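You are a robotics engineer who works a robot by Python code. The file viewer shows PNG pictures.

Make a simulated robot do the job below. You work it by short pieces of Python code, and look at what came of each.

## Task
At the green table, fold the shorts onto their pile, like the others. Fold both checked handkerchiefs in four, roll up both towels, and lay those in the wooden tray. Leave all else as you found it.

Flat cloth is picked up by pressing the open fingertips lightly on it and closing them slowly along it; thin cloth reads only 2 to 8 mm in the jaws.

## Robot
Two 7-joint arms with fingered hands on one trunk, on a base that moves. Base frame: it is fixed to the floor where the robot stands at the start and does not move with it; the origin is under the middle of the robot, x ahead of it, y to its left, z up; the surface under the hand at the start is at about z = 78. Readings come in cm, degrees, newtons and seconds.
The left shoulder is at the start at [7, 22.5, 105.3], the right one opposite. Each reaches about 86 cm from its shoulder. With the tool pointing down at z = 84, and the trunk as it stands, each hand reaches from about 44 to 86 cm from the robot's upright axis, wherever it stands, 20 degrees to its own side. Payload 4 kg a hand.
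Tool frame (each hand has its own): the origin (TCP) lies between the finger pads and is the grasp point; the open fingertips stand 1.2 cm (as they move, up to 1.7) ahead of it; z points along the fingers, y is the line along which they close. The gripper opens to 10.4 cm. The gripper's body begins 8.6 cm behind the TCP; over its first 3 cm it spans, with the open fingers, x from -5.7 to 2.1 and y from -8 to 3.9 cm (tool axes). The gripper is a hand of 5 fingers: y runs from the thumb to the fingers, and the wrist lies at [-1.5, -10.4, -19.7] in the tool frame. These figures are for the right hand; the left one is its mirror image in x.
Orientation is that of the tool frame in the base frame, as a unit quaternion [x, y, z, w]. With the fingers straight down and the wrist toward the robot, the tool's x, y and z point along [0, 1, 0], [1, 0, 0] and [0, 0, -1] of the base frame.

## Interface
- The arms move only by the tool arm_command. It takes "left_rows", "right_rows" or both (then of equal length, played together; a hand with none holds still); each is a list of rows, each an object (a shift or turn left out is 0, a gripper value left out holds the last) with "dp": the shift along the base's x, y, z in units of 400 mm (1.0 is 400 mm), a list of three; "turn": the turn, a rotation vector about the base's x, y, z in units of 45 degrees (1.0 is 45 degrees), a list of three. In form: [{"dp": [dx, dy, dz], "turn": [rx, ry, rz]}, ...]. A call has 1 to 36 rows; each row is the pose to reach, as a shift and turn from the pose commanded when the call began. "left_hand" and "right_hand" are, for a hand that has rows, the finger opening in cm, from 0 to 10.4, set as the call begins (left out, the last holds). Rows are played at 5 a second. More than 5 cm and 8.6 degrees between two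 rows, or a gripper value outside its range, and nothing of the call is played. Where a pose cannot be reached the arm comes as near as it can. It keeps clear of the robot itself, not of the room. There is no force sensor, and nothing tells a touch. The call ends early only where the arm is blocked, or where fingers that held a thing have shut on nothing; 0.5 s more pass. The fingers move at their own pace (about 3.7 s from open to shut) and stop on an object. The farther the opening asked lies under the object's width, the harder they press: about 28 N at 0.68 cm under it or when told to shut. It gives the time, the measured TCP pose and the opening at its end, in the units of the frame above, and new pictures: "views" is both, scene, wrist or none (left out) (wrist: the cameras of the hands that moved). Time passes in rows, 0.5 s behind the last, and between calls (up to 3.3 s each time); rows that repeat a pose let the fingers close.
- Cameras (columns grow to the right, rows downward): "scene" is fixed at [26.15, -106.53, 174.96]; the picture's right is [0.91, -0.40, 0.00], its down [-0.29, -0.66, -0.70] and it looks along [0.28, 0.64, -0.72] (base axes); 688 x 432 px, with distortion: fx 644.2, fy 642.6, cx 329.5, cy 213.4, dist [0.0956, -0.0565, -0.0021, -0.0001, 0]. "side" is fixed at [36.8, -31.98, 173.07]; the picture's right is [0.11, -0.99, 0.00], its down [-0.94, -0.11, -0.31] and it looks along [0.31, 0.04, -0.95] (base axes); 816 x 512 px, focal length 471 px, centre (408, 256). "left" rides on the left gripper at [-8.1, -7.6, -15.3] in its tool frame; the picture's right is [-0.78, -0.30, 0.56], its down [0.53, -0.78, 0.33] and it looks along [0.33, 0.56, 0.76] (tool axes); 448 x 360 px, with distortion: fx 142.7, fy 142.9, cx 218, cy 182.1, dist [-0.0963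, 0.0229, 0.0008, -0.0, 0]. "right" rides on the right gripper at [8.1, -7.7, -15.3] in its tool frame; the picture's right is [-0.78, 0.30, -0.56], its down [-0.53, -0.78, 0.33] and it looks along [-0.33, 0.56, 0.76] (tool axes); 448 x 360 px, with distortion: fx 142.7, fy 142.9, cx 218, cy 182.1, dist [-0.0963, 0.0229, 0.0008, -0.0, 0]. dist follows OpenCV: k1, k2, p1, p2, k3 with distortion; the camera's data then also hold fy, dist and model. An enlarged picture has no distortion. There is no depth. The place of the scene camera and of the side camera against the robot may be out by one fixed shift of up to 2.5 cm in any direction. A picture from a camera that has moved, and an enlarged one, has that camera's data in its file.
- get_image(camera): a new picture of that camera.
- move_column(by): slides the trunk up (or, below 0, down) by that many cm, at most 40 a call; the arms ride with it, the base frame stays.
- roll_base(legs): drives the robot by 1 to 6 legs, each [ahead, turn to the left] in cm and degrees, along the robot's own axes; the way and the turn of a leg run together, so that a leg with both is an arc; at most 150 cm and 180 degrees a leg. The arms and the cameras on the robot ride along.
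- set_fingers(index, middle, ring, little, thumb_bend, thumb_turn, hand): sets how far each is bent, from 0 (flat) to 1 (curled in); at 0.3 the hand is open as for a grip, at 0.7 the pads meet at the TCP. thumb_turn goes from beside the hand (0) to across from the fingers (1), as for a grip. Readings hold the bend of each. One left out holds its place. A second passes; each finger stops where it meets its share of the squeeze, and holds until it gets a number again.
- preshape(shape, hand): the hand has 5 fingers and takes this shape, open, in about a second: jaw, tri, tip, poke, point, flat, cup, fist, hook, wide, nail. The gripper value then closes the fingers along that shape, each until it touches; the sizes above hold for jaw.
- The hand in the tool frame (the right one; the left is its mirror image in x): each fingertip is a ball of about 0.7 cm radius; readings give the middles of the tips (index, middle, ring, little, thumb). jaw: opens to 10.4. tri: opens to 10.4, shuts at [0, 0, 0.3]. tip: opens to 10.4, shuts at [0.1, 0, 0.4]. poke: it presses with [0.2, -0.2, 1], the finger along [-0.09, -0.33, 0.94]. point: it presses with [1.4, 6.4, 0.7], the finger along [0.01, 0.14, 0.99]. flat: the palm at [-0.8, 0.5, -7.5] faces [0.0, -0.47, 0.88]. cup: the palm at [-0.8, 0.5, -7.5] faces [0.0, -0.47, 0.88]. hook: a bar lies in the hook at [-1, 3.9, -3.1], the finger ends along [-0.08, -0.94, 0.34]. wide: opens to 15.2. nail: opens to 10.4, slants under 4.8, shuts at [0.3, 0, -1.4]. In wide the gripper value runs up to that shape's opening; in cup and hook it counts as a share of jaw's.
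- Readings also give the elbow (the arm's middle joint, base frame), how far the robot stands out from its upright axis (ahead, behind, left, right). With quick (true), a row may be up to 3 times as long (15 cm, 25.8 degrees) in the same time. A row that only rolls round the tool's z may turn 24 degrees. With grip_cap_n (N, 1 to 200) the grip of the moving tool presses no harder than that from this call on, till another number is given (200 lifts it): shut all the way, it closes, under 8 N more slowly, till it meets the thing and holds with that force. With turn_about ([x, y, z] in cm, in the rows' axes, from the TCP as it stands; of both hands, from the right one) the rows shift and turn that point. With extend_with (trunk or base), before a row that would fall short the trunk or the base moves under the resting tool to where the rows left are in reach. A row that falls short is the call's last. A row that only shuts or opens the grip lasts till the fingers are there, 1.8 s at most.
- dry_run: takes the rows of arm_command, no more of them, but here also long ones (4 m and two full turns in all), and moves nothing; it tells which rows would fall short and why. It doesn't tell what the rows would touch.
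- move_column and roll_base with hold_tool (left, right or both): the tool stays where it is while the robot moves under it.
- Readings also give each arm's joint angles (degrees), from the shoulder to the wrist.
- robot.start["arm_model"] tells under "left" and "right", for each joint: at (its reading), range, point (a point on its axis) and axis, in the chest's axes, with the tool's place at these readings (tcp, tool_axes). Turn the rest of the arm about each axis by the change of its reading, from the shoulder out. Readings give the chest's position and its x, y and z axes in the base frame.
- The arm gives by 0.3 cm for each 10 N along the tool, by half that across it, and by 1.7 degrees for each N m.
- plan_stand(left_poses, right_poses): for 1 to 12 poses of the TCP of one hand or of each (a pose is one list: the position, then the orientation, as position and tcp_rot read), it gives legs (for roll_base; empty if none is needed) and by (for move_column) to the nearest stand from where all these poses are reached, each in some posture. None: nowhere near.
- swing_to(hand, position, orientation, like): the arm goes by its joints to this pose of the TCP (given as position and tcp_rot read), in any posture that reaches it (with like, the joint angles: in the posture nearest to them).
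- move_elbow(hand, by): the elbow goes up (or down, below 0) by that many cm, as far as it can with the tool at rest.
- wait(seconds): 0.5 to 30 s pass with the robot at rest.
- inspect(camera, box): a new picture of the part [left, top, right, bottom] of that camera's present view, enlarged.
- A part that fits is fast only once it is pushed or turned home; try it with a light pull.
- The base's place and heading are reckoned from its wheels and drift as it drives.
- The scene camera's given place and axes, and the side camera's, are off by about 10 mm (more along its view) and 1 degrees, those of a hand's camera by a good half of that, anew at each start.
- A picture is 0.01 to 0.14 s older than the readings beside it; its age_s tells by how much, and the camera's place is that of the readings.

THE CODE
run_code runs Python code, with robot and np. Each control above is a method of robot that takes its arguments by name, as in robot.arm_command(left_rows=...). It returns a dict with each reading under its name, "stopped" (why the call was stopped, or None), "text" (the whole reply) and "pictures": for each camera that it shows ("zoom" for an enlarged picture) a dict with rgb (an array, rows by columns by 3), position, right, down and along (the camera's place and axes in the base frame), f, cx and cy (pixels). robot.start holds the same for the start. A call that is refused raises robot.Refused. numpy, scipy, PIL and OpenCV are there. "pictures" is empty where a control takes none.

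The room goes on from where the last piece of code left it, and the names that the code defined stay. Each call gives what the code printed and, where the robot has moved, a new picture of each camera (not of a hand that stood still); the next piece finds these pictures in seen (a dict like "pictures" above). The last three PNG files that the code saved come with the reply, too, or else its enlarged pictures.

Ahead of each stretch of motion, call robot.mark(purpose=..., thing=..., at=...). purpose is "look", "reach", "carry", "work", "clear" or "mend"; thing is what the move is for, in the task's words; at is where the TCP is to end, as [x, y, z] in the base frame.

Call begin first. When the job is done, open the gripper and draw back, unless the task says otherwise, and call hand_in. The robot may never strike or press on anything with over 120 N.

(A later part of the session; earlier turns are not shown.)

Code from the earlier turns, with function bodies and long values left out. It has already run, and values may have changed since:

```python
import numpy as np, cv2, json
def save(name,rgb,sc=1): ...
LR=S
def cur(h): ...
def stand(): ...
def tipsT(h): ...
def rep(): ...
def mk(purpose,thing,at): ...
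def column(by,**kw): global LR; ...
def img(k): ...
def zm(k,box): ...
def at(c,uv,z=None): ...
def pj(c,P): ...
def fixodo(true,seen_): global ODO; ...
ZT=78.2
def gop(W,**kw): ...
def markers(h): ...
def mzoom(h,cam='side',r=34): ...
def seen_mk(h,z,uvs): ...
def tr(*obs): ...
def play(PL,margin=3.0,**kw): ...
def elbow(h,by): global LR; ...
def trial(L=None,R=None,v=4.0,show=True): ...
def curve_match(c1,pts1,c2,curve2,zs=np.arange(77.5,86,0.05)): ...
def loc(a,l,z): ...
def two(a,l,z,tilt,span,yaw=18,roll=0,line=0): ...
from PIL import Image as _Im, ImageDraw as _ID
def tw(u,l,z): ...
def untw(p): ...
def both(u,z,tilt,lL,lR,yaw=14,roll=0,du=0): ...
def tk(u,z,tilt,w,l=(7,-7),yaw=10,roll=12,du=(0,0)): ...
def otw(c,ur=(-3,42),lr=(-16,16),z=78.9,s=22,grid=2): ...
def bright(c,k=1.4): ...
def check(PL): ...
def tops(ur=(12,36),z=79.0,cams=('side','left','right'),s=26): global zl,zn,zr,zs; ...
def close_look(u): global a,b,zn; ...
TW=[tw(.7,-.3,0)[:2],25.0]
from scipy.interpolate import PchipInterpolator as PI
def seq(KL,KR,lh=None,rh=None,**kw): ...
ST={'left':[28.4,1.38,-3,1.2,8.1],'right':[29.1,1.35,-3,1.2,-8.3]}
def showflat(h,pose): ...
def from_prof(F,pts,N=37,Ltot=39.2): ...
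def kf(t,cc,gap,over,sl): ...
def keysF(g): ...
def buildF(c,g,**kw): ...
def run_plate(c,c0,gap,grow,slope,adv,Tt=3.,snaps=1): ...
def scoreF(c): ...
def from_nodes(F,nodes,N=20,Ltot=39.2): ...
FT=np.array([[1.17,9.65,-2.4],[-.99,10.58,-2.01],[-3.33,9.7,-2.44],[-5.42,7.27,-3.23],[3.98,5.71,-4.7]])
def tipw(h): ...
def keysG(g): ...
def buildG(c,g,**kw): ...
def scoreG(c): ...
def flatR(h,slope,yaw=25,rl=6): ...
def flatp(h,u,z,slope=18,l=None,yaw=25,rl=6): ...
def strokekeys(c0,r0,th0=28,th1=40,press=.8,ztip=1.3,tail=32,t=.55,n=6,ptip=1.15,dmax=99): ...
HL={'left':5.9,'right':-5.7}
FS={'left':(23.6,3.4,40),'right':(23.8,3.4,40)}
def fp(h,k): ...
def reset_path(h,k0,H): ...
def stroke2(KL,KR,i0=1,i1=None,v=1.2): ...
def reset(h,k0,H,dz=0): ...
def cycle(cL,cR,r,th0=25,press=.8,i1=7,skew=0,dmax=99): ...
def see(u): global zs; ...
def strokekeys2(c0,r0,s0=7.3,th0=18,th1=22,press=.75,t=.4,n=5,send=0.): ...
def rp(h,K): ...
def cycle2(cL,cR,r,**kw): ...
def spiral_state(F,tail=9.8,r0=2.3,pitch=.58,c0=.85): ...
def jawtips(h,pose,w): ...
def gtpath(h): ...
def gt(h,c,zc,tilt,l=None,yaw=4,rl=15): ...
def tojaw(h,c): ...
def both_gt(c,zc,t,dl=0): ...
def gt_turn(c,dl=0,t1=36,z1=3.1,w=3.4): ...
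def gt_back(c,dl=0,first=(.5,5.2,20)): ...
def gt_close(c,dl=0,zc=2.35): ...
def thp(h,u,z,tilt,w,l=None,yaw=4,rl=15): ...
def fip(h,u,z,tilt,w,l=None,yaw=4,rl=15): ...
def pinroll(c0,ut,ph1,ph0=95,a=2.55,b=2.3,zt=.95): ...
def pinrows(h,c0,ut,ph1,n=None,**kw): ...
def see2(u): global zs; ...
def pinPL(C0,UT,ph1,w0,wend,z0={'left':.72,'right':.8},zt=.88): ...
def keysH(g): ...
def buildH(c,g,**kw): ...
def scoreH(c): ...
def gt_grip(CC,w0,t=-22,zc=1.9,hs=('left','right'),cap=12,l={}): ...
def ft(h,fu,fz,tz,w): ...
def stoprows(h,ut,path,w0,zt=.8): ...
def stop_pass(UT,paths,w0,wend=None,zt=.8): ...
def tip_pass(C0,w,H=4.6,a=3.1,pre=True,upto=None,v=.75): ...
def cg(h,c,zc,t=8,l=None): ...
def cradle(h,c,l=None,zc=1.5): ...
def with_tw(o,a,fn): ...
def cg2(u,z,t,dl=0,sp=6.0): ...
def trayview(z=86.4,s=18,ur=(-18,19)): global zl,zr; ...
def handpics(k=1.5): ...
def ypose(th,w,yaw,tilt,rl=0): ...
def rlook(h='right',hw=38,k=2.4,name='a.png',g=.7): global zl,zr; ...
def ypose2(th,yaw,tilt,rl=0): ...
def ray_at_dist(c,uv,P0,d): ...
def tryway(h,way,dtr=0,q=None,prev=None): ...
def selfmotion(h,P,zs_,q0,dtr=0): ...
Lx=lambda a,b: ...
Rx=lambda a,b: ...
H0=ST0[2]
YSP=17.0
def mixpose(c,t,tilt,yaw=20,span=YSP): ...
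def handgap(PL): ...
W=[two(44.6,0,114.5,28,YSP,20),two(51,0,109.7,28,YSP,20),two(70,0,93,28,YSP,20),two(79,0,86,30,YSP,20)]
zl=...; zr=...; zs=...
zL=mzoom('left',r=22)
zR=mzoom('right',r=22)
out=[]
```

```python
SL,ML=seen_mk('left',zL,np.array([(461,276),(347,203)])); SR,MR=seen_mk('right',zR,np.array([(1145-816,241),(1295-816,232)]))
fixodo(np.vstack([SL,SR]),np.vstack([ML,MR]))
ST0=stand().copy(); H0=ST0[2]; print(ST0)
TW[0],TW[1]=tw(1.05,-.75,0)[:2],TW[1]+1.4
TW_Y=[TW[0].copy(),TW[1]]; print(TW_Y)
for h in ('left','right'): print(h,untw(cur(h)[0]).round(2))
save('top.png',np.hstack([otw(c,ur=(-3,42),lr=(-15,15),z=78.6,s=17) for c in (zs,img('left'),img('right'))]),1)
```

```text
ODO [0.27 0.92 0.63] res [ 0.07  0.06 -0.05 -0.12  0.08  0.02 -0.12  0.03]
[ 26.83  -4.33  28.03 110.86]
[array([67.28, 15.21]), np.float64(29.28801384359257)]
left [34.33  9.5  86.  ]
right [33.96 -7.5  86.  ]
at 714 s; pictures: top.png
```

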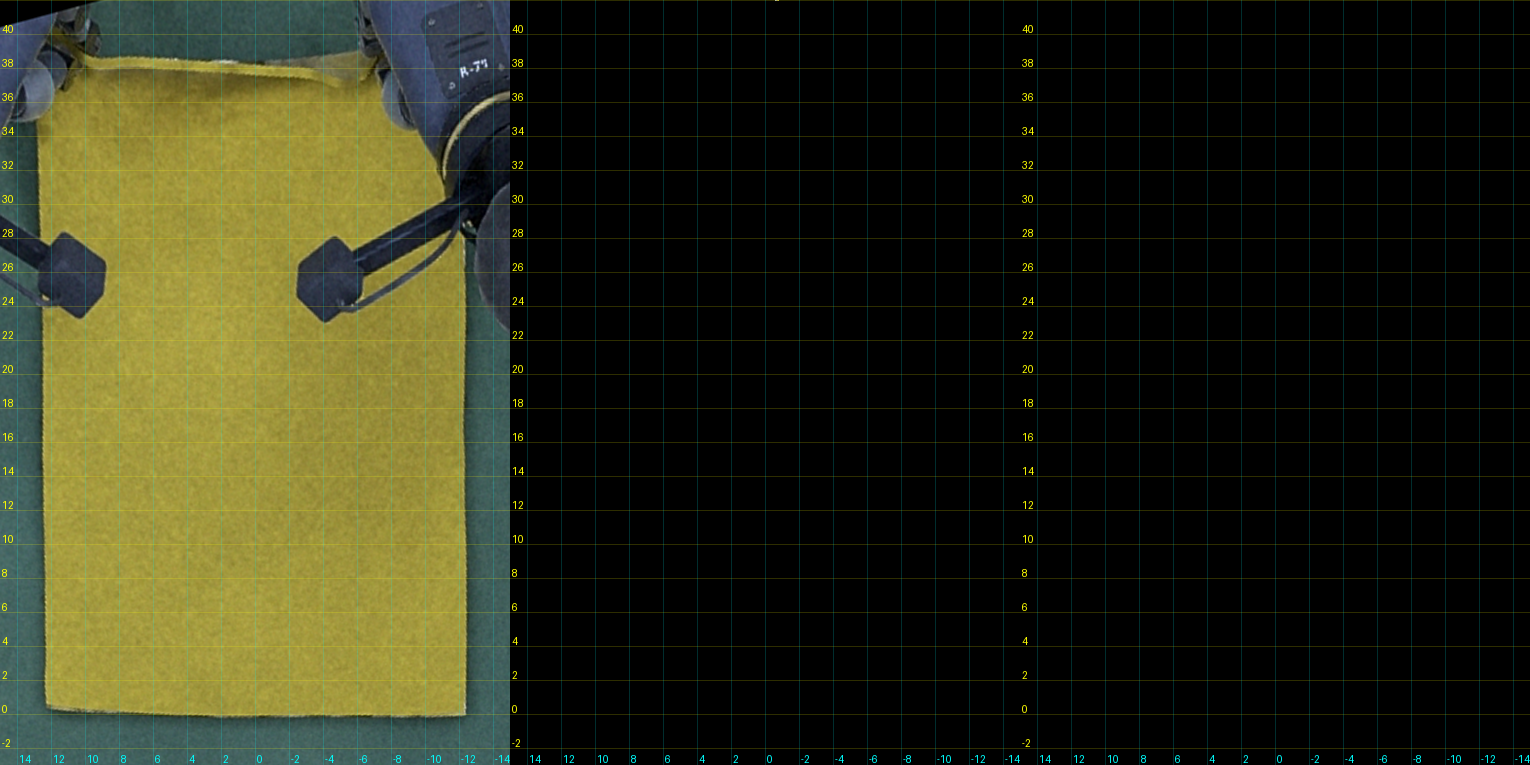

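```python
import linecache,re
ks=sorted([k for k in linecache.cache if re.match(r'code\d+$',k)],key=lambda s:int(s[4:]))
print(len(ks),ks[:3],ks[-3:])
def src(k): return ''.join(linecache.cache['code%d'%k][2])
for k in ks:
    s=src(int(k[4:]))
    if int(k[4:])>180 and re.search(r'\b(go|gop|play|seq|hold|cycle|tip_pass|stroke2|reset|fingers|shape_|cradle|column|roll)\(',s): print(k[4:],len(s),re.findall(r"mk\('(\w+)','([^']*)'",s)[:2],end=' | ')
```

```text
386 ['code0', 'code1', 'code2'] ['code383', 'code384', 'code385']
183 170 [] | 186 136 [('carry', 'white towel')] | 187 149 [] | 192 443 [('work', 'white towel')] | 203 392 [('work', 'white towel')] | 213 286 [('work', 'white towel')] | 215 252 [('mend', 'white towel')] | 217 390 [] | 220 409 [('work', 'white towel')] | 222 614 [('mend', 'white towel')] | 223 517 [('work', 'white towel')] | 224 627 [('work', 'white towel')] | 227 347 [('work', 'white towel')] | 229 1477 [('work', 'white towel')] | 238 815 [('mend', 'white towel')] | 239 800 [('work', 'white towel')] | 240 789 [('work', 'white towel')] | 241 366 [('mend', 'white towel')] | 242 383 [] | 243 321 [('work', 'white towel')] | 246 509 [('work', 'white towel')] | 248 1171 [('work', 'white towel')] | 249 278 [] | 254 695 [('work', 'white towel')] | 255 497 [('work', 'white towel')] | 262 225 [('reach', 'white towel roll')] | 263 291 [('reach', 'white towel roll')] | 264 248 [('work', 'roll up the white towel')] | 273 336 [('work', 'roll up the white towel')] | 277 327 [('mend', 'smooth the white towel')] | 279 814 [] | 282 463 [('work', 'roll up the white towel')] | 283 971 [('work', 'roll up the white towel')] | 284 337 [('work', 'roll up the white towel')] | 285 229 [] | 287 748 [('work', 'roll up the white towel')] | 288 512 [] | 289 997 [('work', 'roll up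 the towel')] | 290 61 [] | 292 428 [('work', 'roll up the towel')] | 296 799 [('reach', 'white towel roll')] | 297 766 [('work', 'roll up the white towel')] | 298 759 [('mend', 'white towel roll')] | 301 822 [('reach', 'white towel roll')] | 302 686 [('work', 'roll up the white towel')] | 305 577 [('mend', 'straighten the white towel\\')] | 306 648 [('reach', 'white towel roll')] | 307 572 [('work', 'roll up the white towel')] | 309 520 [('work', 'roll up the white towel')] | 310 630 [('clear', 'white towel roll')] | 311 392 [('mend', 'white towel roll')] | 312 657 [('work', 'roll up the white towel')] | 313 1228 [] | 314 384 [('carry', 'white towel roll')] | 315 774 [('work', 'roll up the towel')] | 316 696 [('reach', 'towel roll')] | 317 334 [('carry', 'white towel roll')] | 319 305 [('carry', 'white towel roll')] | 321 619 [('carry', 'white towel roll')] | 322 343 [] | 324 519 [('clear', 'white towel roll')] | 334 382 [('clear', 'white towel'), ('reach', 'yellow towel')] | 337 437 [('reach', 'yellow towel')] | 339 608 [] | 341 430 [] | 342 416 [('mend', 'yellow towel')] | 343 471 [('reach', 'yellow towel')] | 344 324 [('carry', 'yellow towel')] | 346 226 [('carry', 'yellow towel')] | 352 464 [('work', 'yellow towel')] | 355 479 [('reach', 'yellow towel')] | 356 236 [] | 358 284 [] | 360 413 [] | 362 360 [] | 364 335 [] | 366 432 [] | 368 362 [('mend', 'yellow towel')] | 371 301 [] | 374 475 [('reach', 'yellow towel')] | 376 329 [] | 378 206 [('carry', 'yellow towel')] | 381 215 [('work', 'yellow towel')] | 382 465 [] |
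at 714 s; pictures: none, as the robot has not moved
```

```python
W=[both(33.8,84.4,37,9.45,-7.55,yaw=19),both(31.4,83.5,44,9.45,-7.55,yaw=18),both(28.5,81.7,45,9.45,-7.55,yaw=17)]
if trial([w[0] for w in W],[w[1] for w in W],v=1.4):
    mk('work','roll up the yellow towel',W[-1][1][0])
    gop(W,v=1.4,margin=2); rep()
    close_look(30); zs=zm('side',[345,105,555,325]); save('top.png',otw(zs,ur=(-2,40),z=79.5,s=20),1)
```

```text
7 rows: every row is in reach
    left [ 60.  30. -85.  79. -30. -35. 103.] [38. 44. 96.] (np.float64(5.0), 'fore/pile', 6)
    right [ 54.  30. -74.  78. -29. -27.  95.] [ 72. -23.  94.] (np.float64(5.1), 'wrist/green', 6)
left [87.54 37.45 81.58] ytr [11.9 44.7 -0. ] err [ 0.03  0.05 -0.12] w 0.0 q [ 62.  31. -86.  80. -29. -34. 104.] elb [38. 44. 97.]
right [95.95 22.55 81.66] ytr [46.6 45.   0.2] err [ 0.12 -0.02 -0.04] w 0.0 q [ 54.  30. -73.  78. -29. -26.  94.] elb [ 72. -23.  94.]
stand [ 26.84  -4.36  28.03 110.71] t 716.2 stopped: None
at 716 s; pictures: scene, right, left, side, a.png, pr.png, top.png
```

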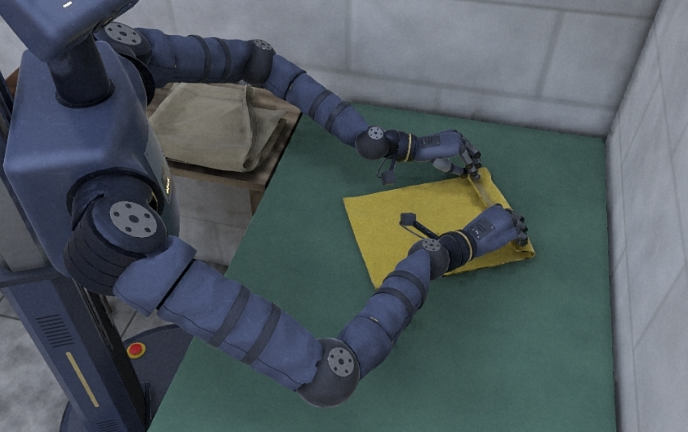

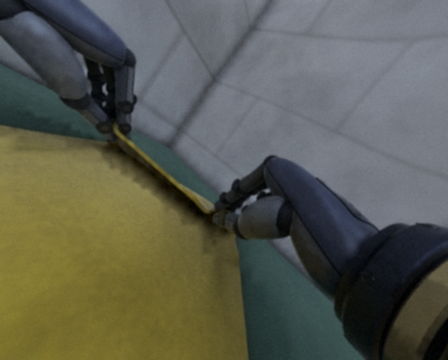

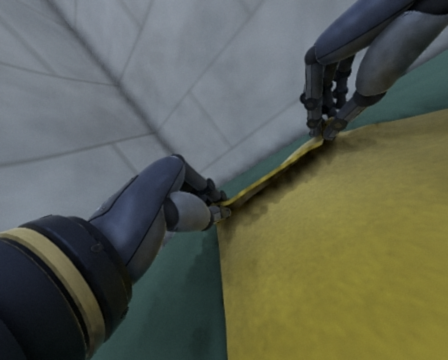

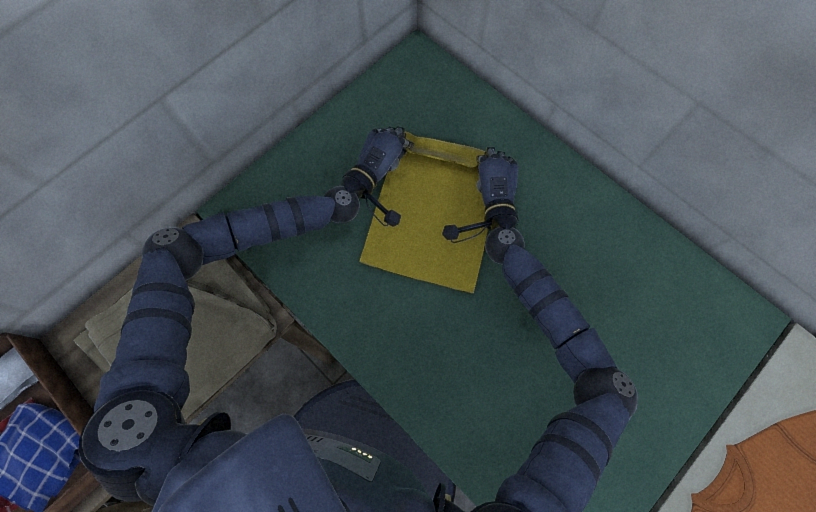

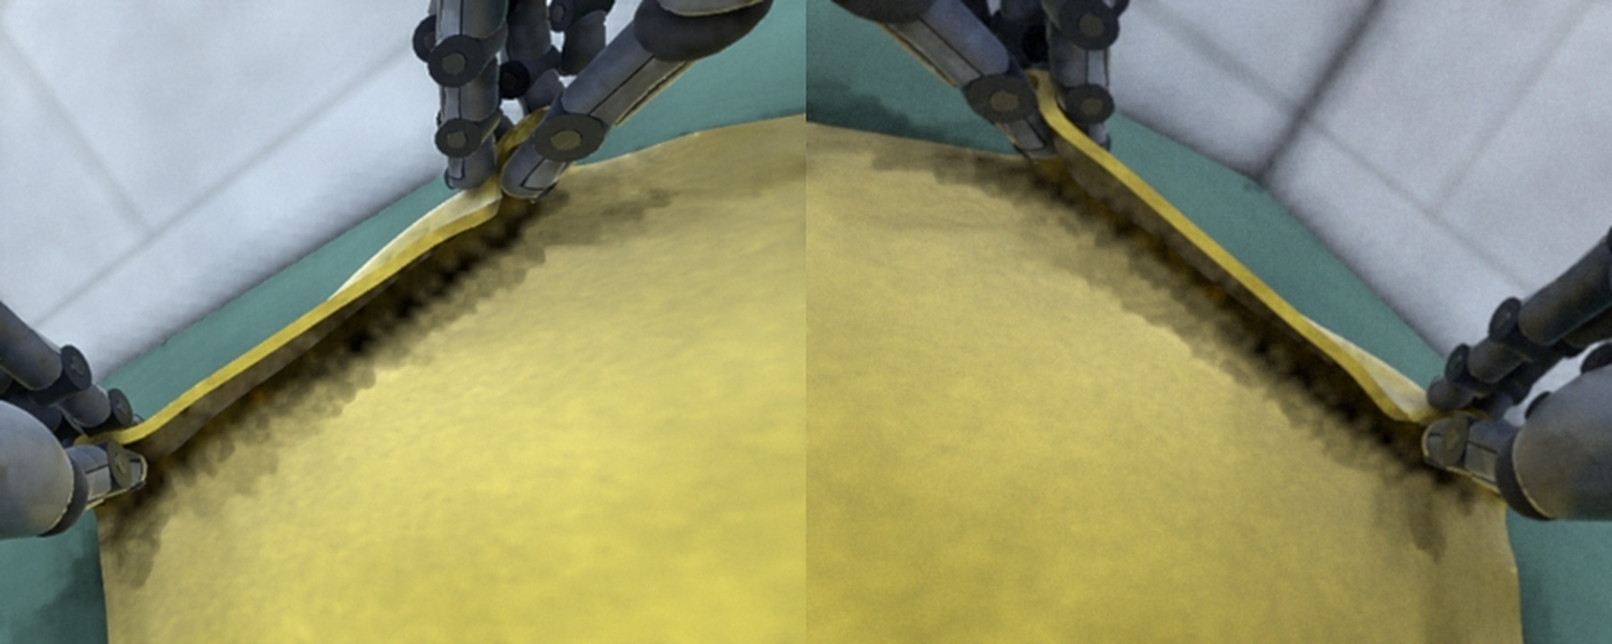

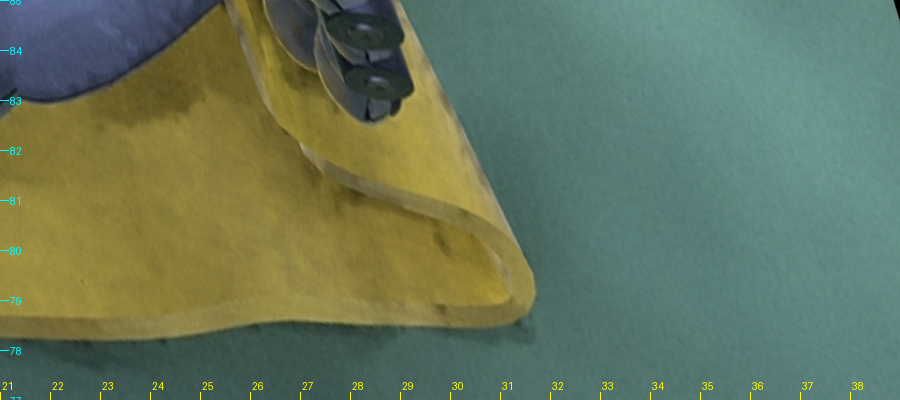

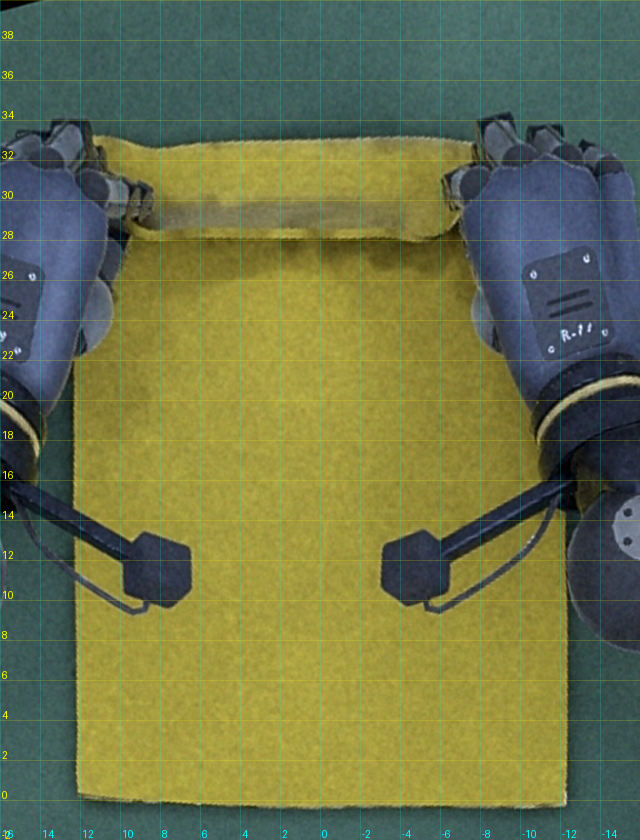

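```python
def hrows2(h,keys):
    "keys: (row, thumb u, thumb z, tilt, w, l, yaw, roll); the first is the present state"
    K=np.array(keys,float); f=PI(K[:,0],K[:,1:]); out=[]; i=0 if h=='left' else 1
    for r in range(1,int(K[-1,0])+1):
        u,z,t,w,l,yw,rl=f(r); w=np.interp(r,K[:,0],K[:,4]); out.append(tk(u,z,t,w,l=(l,l),yaw=yw,roll=rl)[i])
    return out
PL={}
for h,sg in (('left',1),('right',-1)):
    p,R=cur(h); t0=untw(p+R@np.array([0,-.8,.36])); print(t0)
    PL[h]=hrows2(h,[(0,t0[0],t0[2]-ZT-.06,42.5,0,t0[1],17,0),(4,27.2,2.0,42,2.2,t0[1],16,2),(8,25.7,1.75,31,4.45,(t0[1]+sg*8.3)/2,13,7),(12,26.0,2.2,9,6.7,sg*8.3,10,12),(13,26.0,2.2,6,6.7,sg*8.3,10,12)])
check(PL); play(PL,lh=6.7,rh=6.7,margin=2)
ST={'left':[26.0,2.2,6,6.7,8.3],'right':[26.0,2.2,6,6.7,-8.3]}
print(tipw('left'),tipw('right'))
close_look(30); tops(ur=(23,37),z=79.2,cams=('side','left','right'),s=24)
```

```text
[28.2   9.54 80.88]
[28.2  -7.64 80.88]
left step 0.6 cm 6.3 deg [  86.   18. -108.   58.   72.  -31.   52.] [ 47.  41. 108.] (np.float64(5.2), 'wrist/green', 0)
right step 0.6 cm 6.3 deg [  85.   21. -105.   57.   78.  -31.   41.] [ 76. -15. 107.] (np.float64(5.2), 'wrist/green', 0)
[[33.87  6.49  3.25]
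 [34.34  8.12  2.79]
 [34.53  9.74  2.86]
 [34.89 11.58  3.75]
 [25.95  8.32  2.25]] [[ 33.95  -6.57   3.23]
 [ 34.34  -8.18   2.9 ]
 [ 34.63  -9.79   2.86]
 [ 35.04 -11.5    3.87]
 [ 26.07  -8.42   2.22]]
at 719 s; pictures: scene, right, left, side, a.png, pr.png, top.png
```

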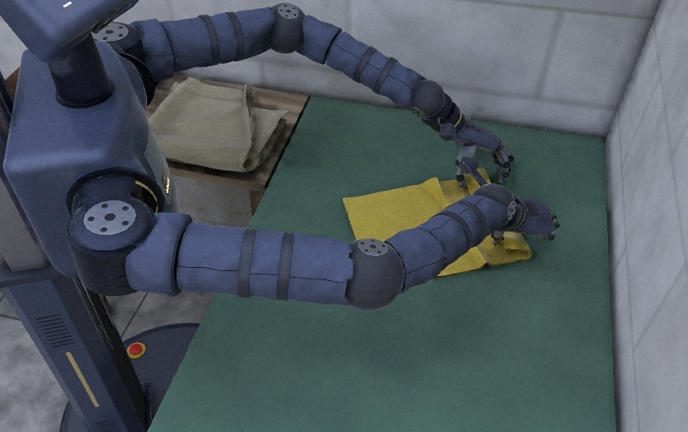

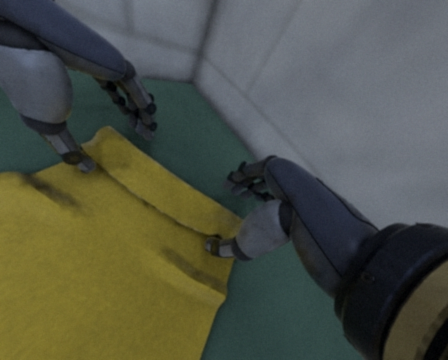

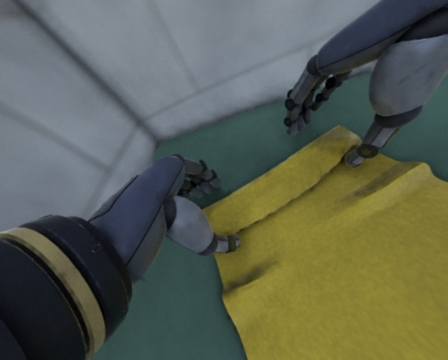

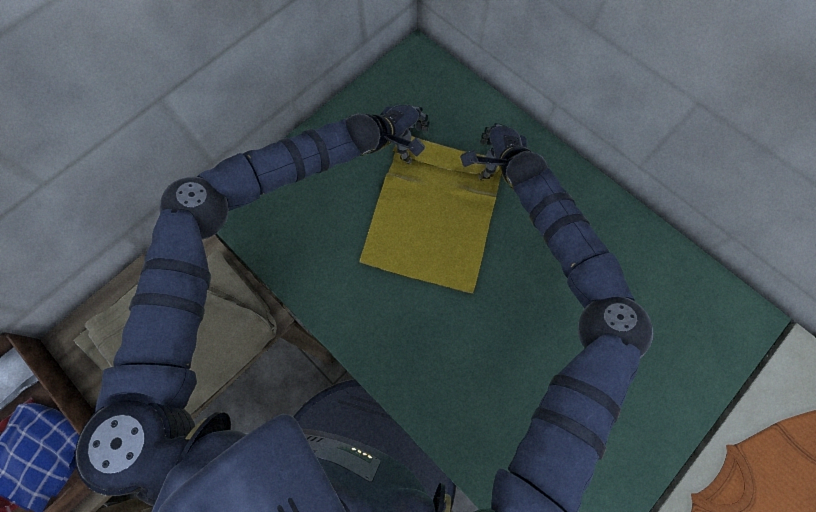

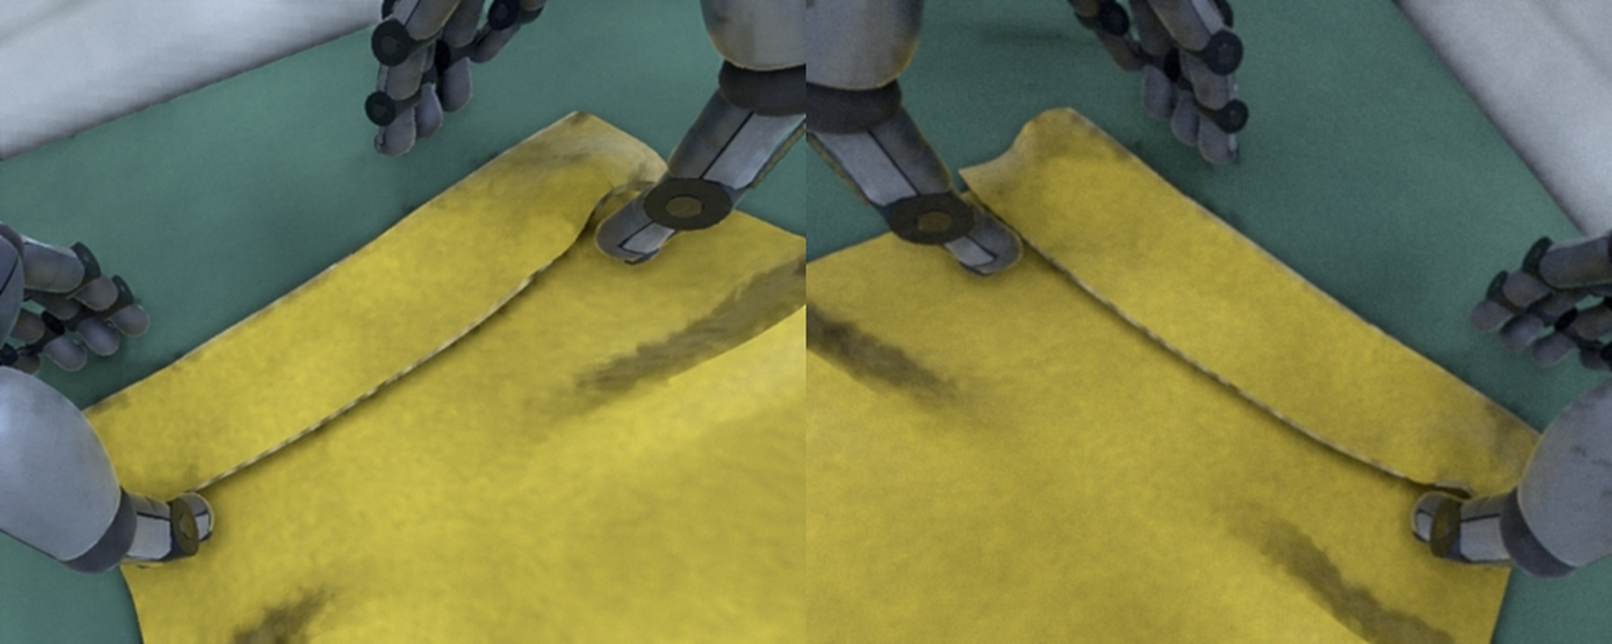

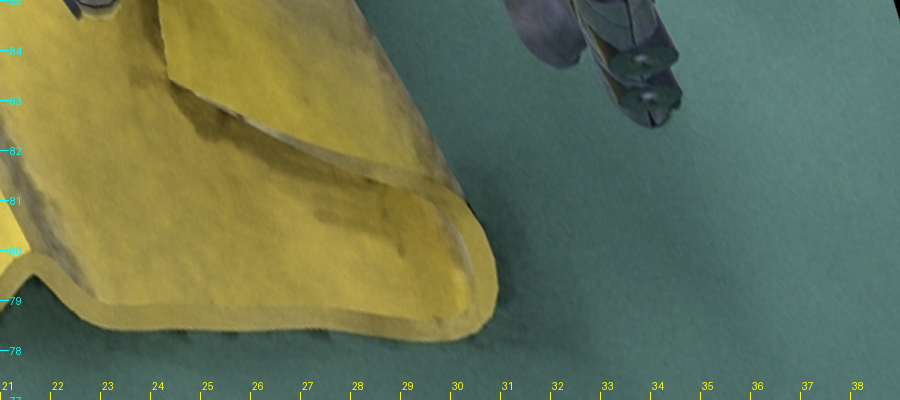

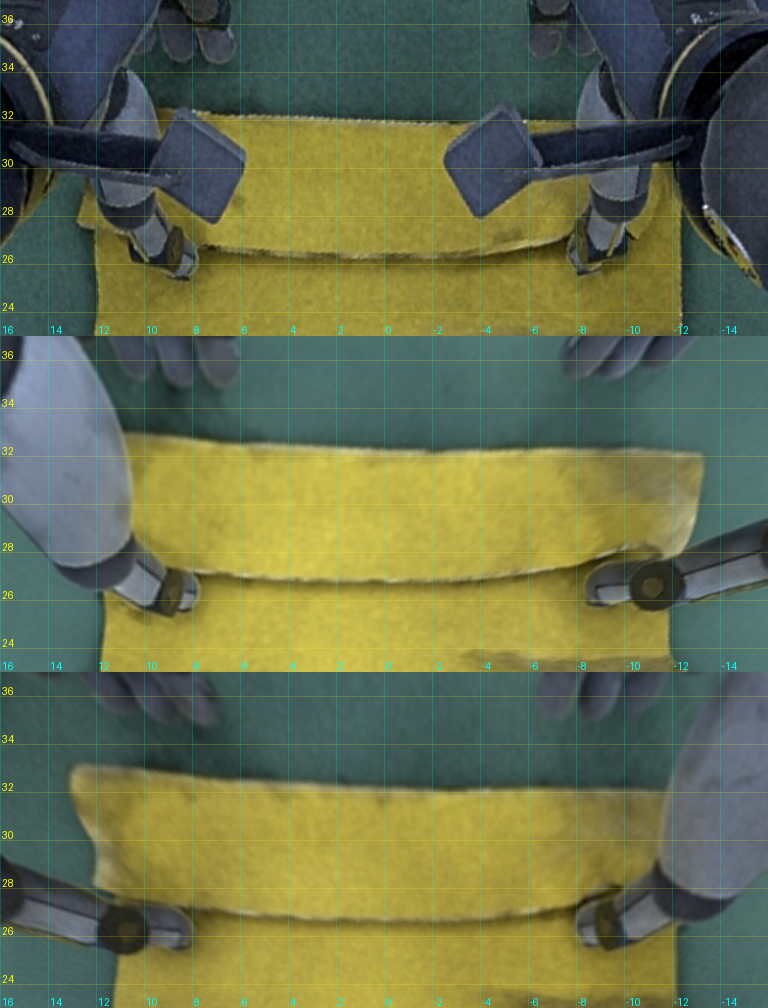

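```python
u_,v_=pj(img('left'),tw(28,-10.5,79.8)); a=zm('left',[int(u_-35),int(v_-30),int(u_+35),int(v_+30)])
u_,v_=pj(img('right'),tw(28,-10,79.8)); b=zm('right',[int(u_-35),int(v_-30),int(u_+35),int(v_+30)])
save('a.png',np.hstack([bright(a,1.3),bright(b,1.3)]),1.8)
u_,v_=pj(img('scene'),tw(27,-11,79.8)); zn=zm('scene',[int(u_-45),int(v_-30),int(u_+45),int(v_+27)]); save('b.png',bright(zn,1.4),1.6)
save('top.png',otw(zs,ur=(-2,36),z=78.8,s=22),1)
```

```text
at 719 s; pictures: a.png, b.png, top.png
```

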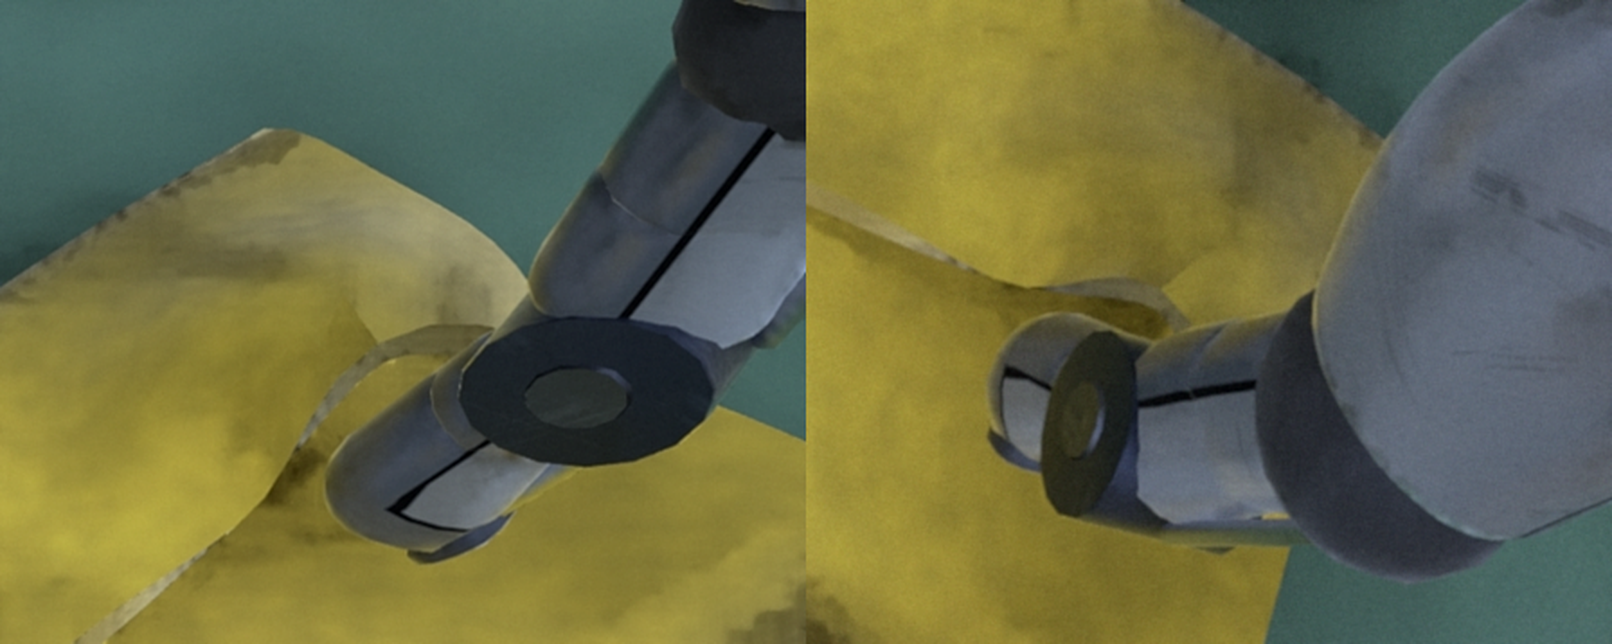

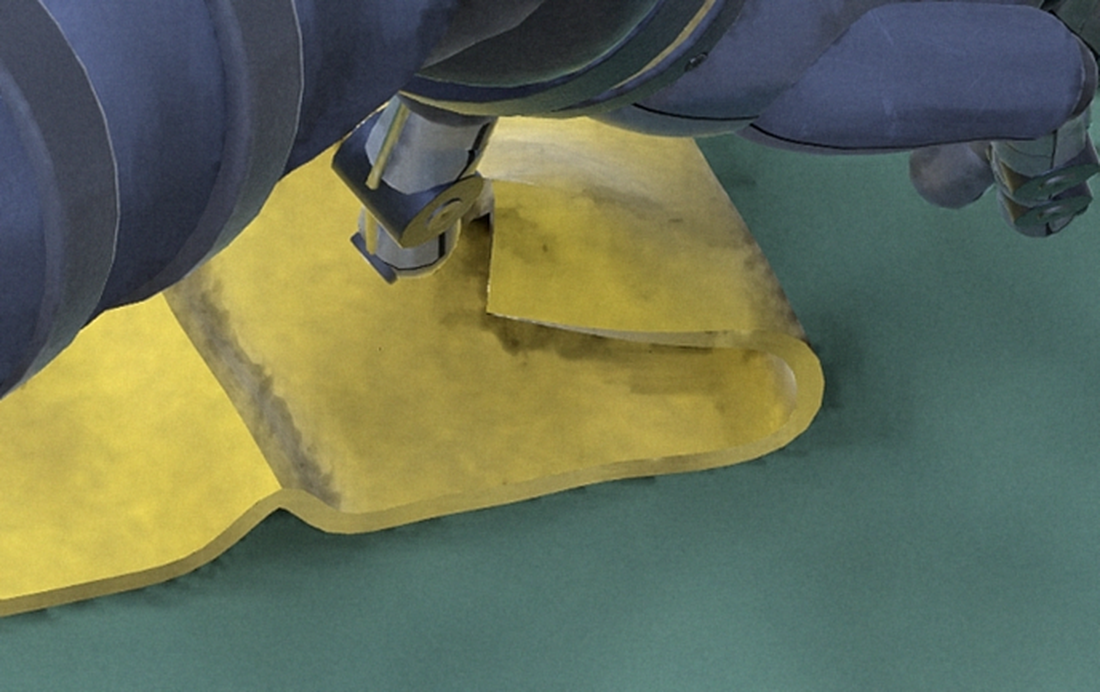

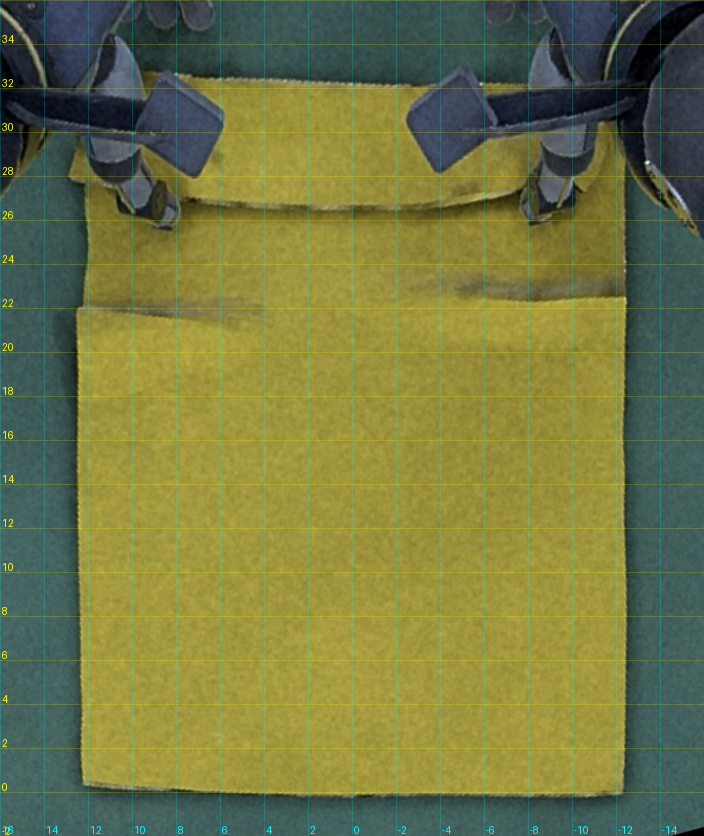

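```python
ap=tr((a,Rx(378,350)),(b,Lx(1150,288))); print(untw(ap)-[0,0,ZT])
e=curve_match(a,[Rx(230,535),Rx(270,495),Rx(310,425),Rx(345,380),Rx(430,338),Rx(480,340)],b,[Lx(810,200),Lx(900,238),Lx(1000,280),Lx(1050,291),Lx(1110,285),Lx(1160,297),Lx(1180,325)],zs=np.arange(78.3,83,.05))
print([(untw(x)-[0,0,ZT]).round(1) for x in e])
for z in (79.5,80,80.5,81,81.5): print(z,untw(at(zn,np.array([488,313])/1.6,z)).round(2),untw(at(zn,np.array([493,185])/1.6,z)).round(2))
print(untw(at(zn,np.array([345,533])/1.6,78.2)).round(2),untw(at(zn,np.array([740,462])/1.6,78.2)).round(2))
th=tipsT('right')[4]; print(pj(zn,th)*1.6,pj(zn,tipsT('right')[2])*1.6)
```

```text
[95.4  20.9  81.24] [0.07 0.07]
[27.31 -8.8   3.04]
[127.78 297.22] [95.2  21.78 78.55] 0.2
[150. 275.] [95.35 21.43 79.05] 0.1
[172.22 236.11] [95.85 21.01 79.65] 0.2
[191.67 211.11] [96.12 20.68 80.05] 3.7
[238.89 187.78] [95.04 20.78 81.8 ] 0.1
[266.67 188.89] [93.9  21.17 83.  ] 3.7
[array([27.6, -7.9,  0.3]), array([27.5, -8.3,  0.8]), array([27.8, -8.9,  1.4]), array([27.8, -9.3,  1.8]), array([26.9, -8.7,  3.6]), array([26.1, -7.8,  4.8])]
79.5 [26.55 -9.3  79.5 ] [27.79 -6.79 79.5 ]
80 [26.27 -9.67 80.  ] [27.51 -7.18 80.  ]
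80.5 [ 26.   -10.04  80.5 ] [27.23 -7.56 80.5 ]
81 [ 25.72 -10.42  81.  ] [26.95 -7.95 81.  ]
81.5 [ 25.45 -10.79  81.5 ] [26.67 -8.34 81.5 ]
[ 23.13 -11.99  78.2 ] [ 29.81 -12.21  78.2 ]
[447.98 240.85] [987.59 176.07]
at 719 s; pictures: none, as the robot has not moved
```

```python
seq([(2,25.5,2.0,3,6.7,8.2),(5,25.5,.95,-1,6.7,8.1),(8,26.6,.95,-1,6.7,8.1)],[(2,24.9,2.1,3,6.7,-7.9),(5,24.9,.95,0,6.7,-7.6),(8,26.0,.95,0,6.7,-7.6)])
print(tipw('left'),tipw('right'))
close_look(30); tops(ur=(19,36),z=79.0,cams=('side','left','right'),s=22)
```

```text
left step 0.6 cm 1.5 deg [  82.   12. -101.   43.   87.  -38.   31.] [ 49.  38. 106.] (np.float64(12.8), 'elbow/wallL', 0)
right step 0.8 cm 1.5 deg [  83.   15. -101.   46.   89.  -36.   27.] [ 75. -12. 106.] (np.float64(15.2), 'cam/green', 7)
[[34.43  6.12  1.07]
 [34.89  7.74  0.59]
 [35.12  9.36  0.68]
 [35.62 11.17  1.56]
 [26.49  8.14  1.05]] [[ 33.9   -5.63   1.07]
 [ 34.28  -7.25   0.74]
 [ 34.61  -8.84   0.7 ]
 [ 35.15 -10.52   1.7 ]
 [ 26.    -7.66   0.89]]
at 721 s; pictures: scene, right, left, side, a.png, pr.png, top.png
```

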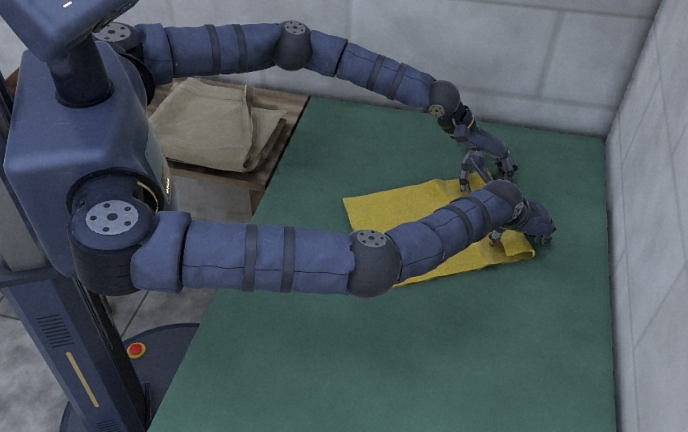

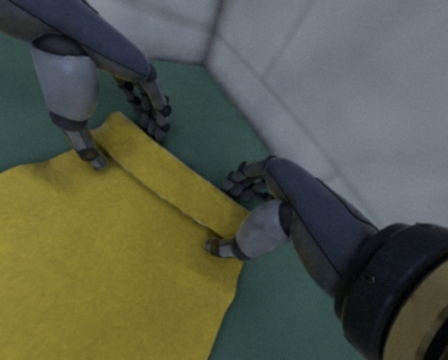

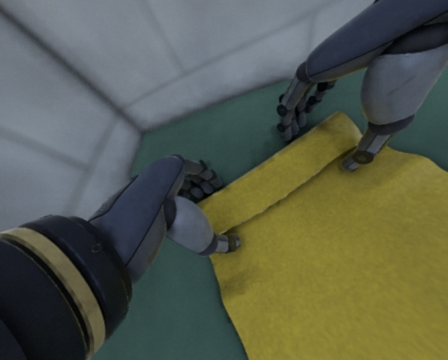

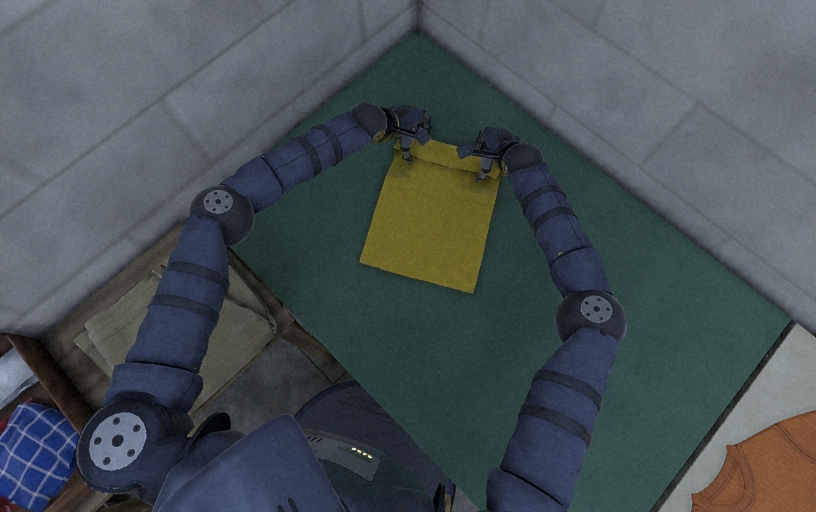

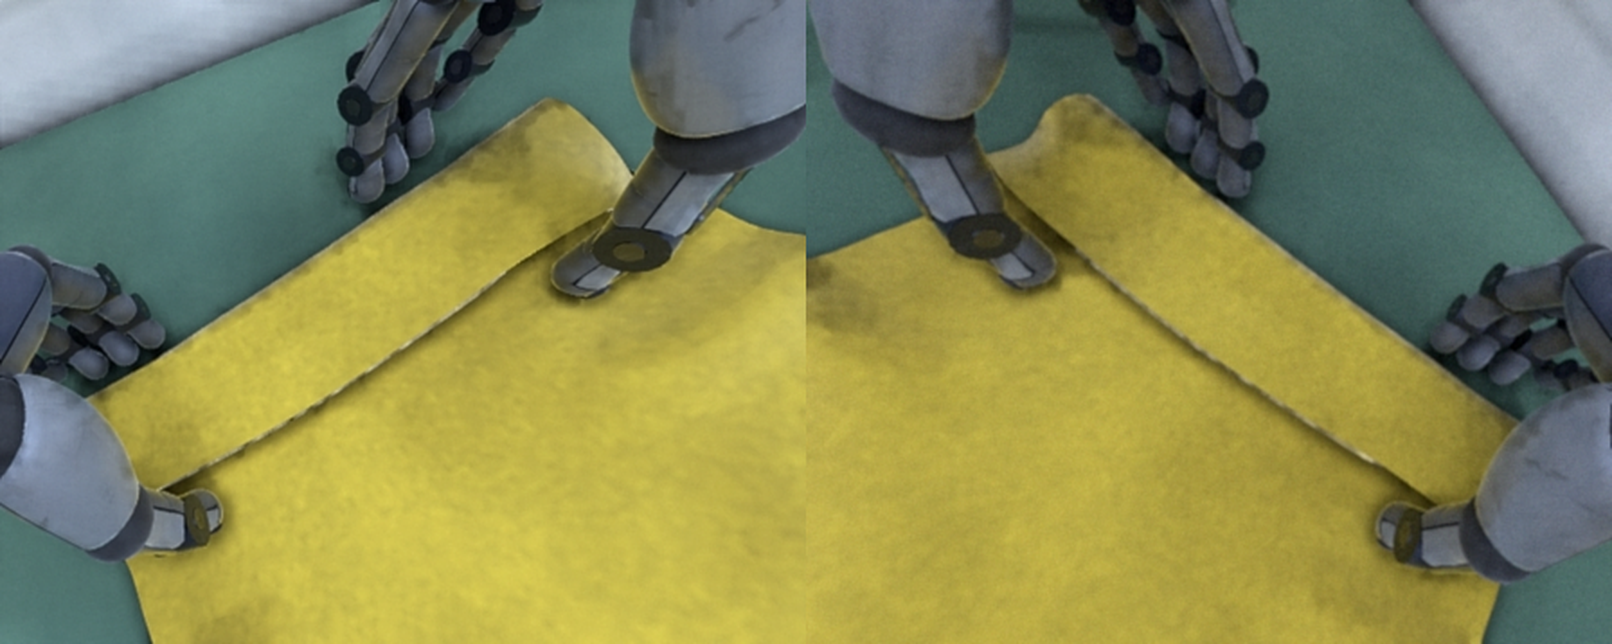

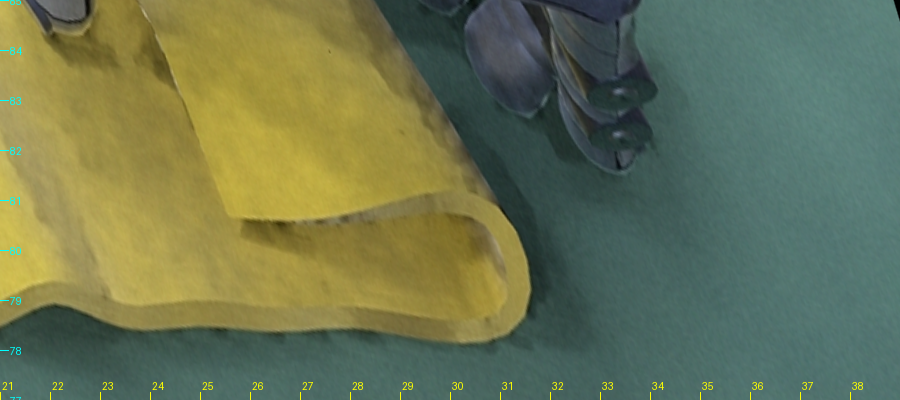

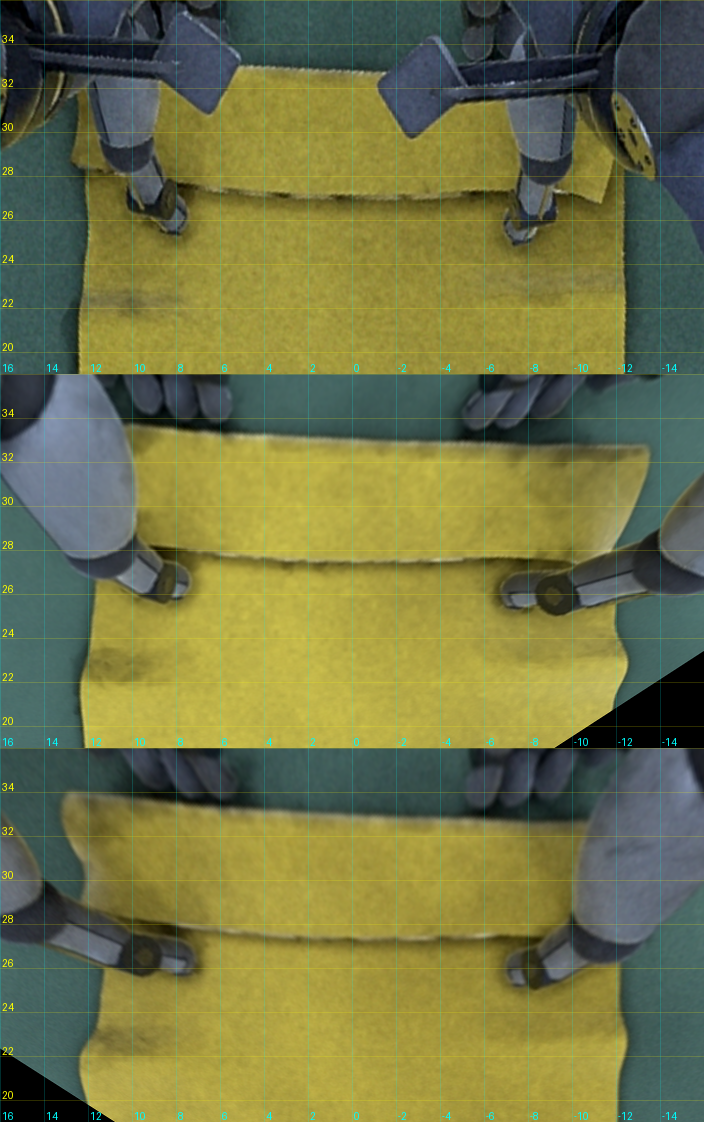

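```python
seq([(1.5,27.0,1.3,-1.5,5.86,8.1),(10.7,30.85,1.27,1,.7,8.1),(11,30.85,1.27,1,.7,8.1)],[(1.5,26.45,1.3,-1.5,5.86,-7.7),(10.7,30.15,1.27,1,.7,-8.0),(11,30.15,1.27,1,.7,-8.0)],lh=.7,rh=.7)
print(tipw('left'),tipw('right'),LR['left_gripper_width'],LR['right_gripper_width'])
close_look(31); tops(ur=(22,37),z=79.6,cams=('side','left','right'),s=22)
```

```text
left step 0.3 cm 0.7 deg [  82.   13. -101.   44.   84.  -34.   33.] [ 48.  39. 106.] (np.float64(15.0), 'wrist/green', 10)
right step 0.3 cm 0.9 deg [  82.   16. -100.   46.   87.  -34.   27.] [ 75. -12. 106.] (np.float64(15.0), 'wrist/green', 10)
[[32.66  7.06  1.4 ]
 [32.79  8.7   1.17]
 [32.52 10.53  1.18]
 [32.83 12.25  2.02]
 [30.59  7.86  1.33]] [[ 31.87  -6.96   1.39]
 [ 31.99  -8.68   1.1 ]
 [ 31.8  -10.49   1.01]
 [ 32.21 -12.2    2.  ]
 [ 30.01  -7.75   1.37]] 0.04 0.32
at 724 s; pictures: scene, right, left, side, a.png, pr.png, top.png
```

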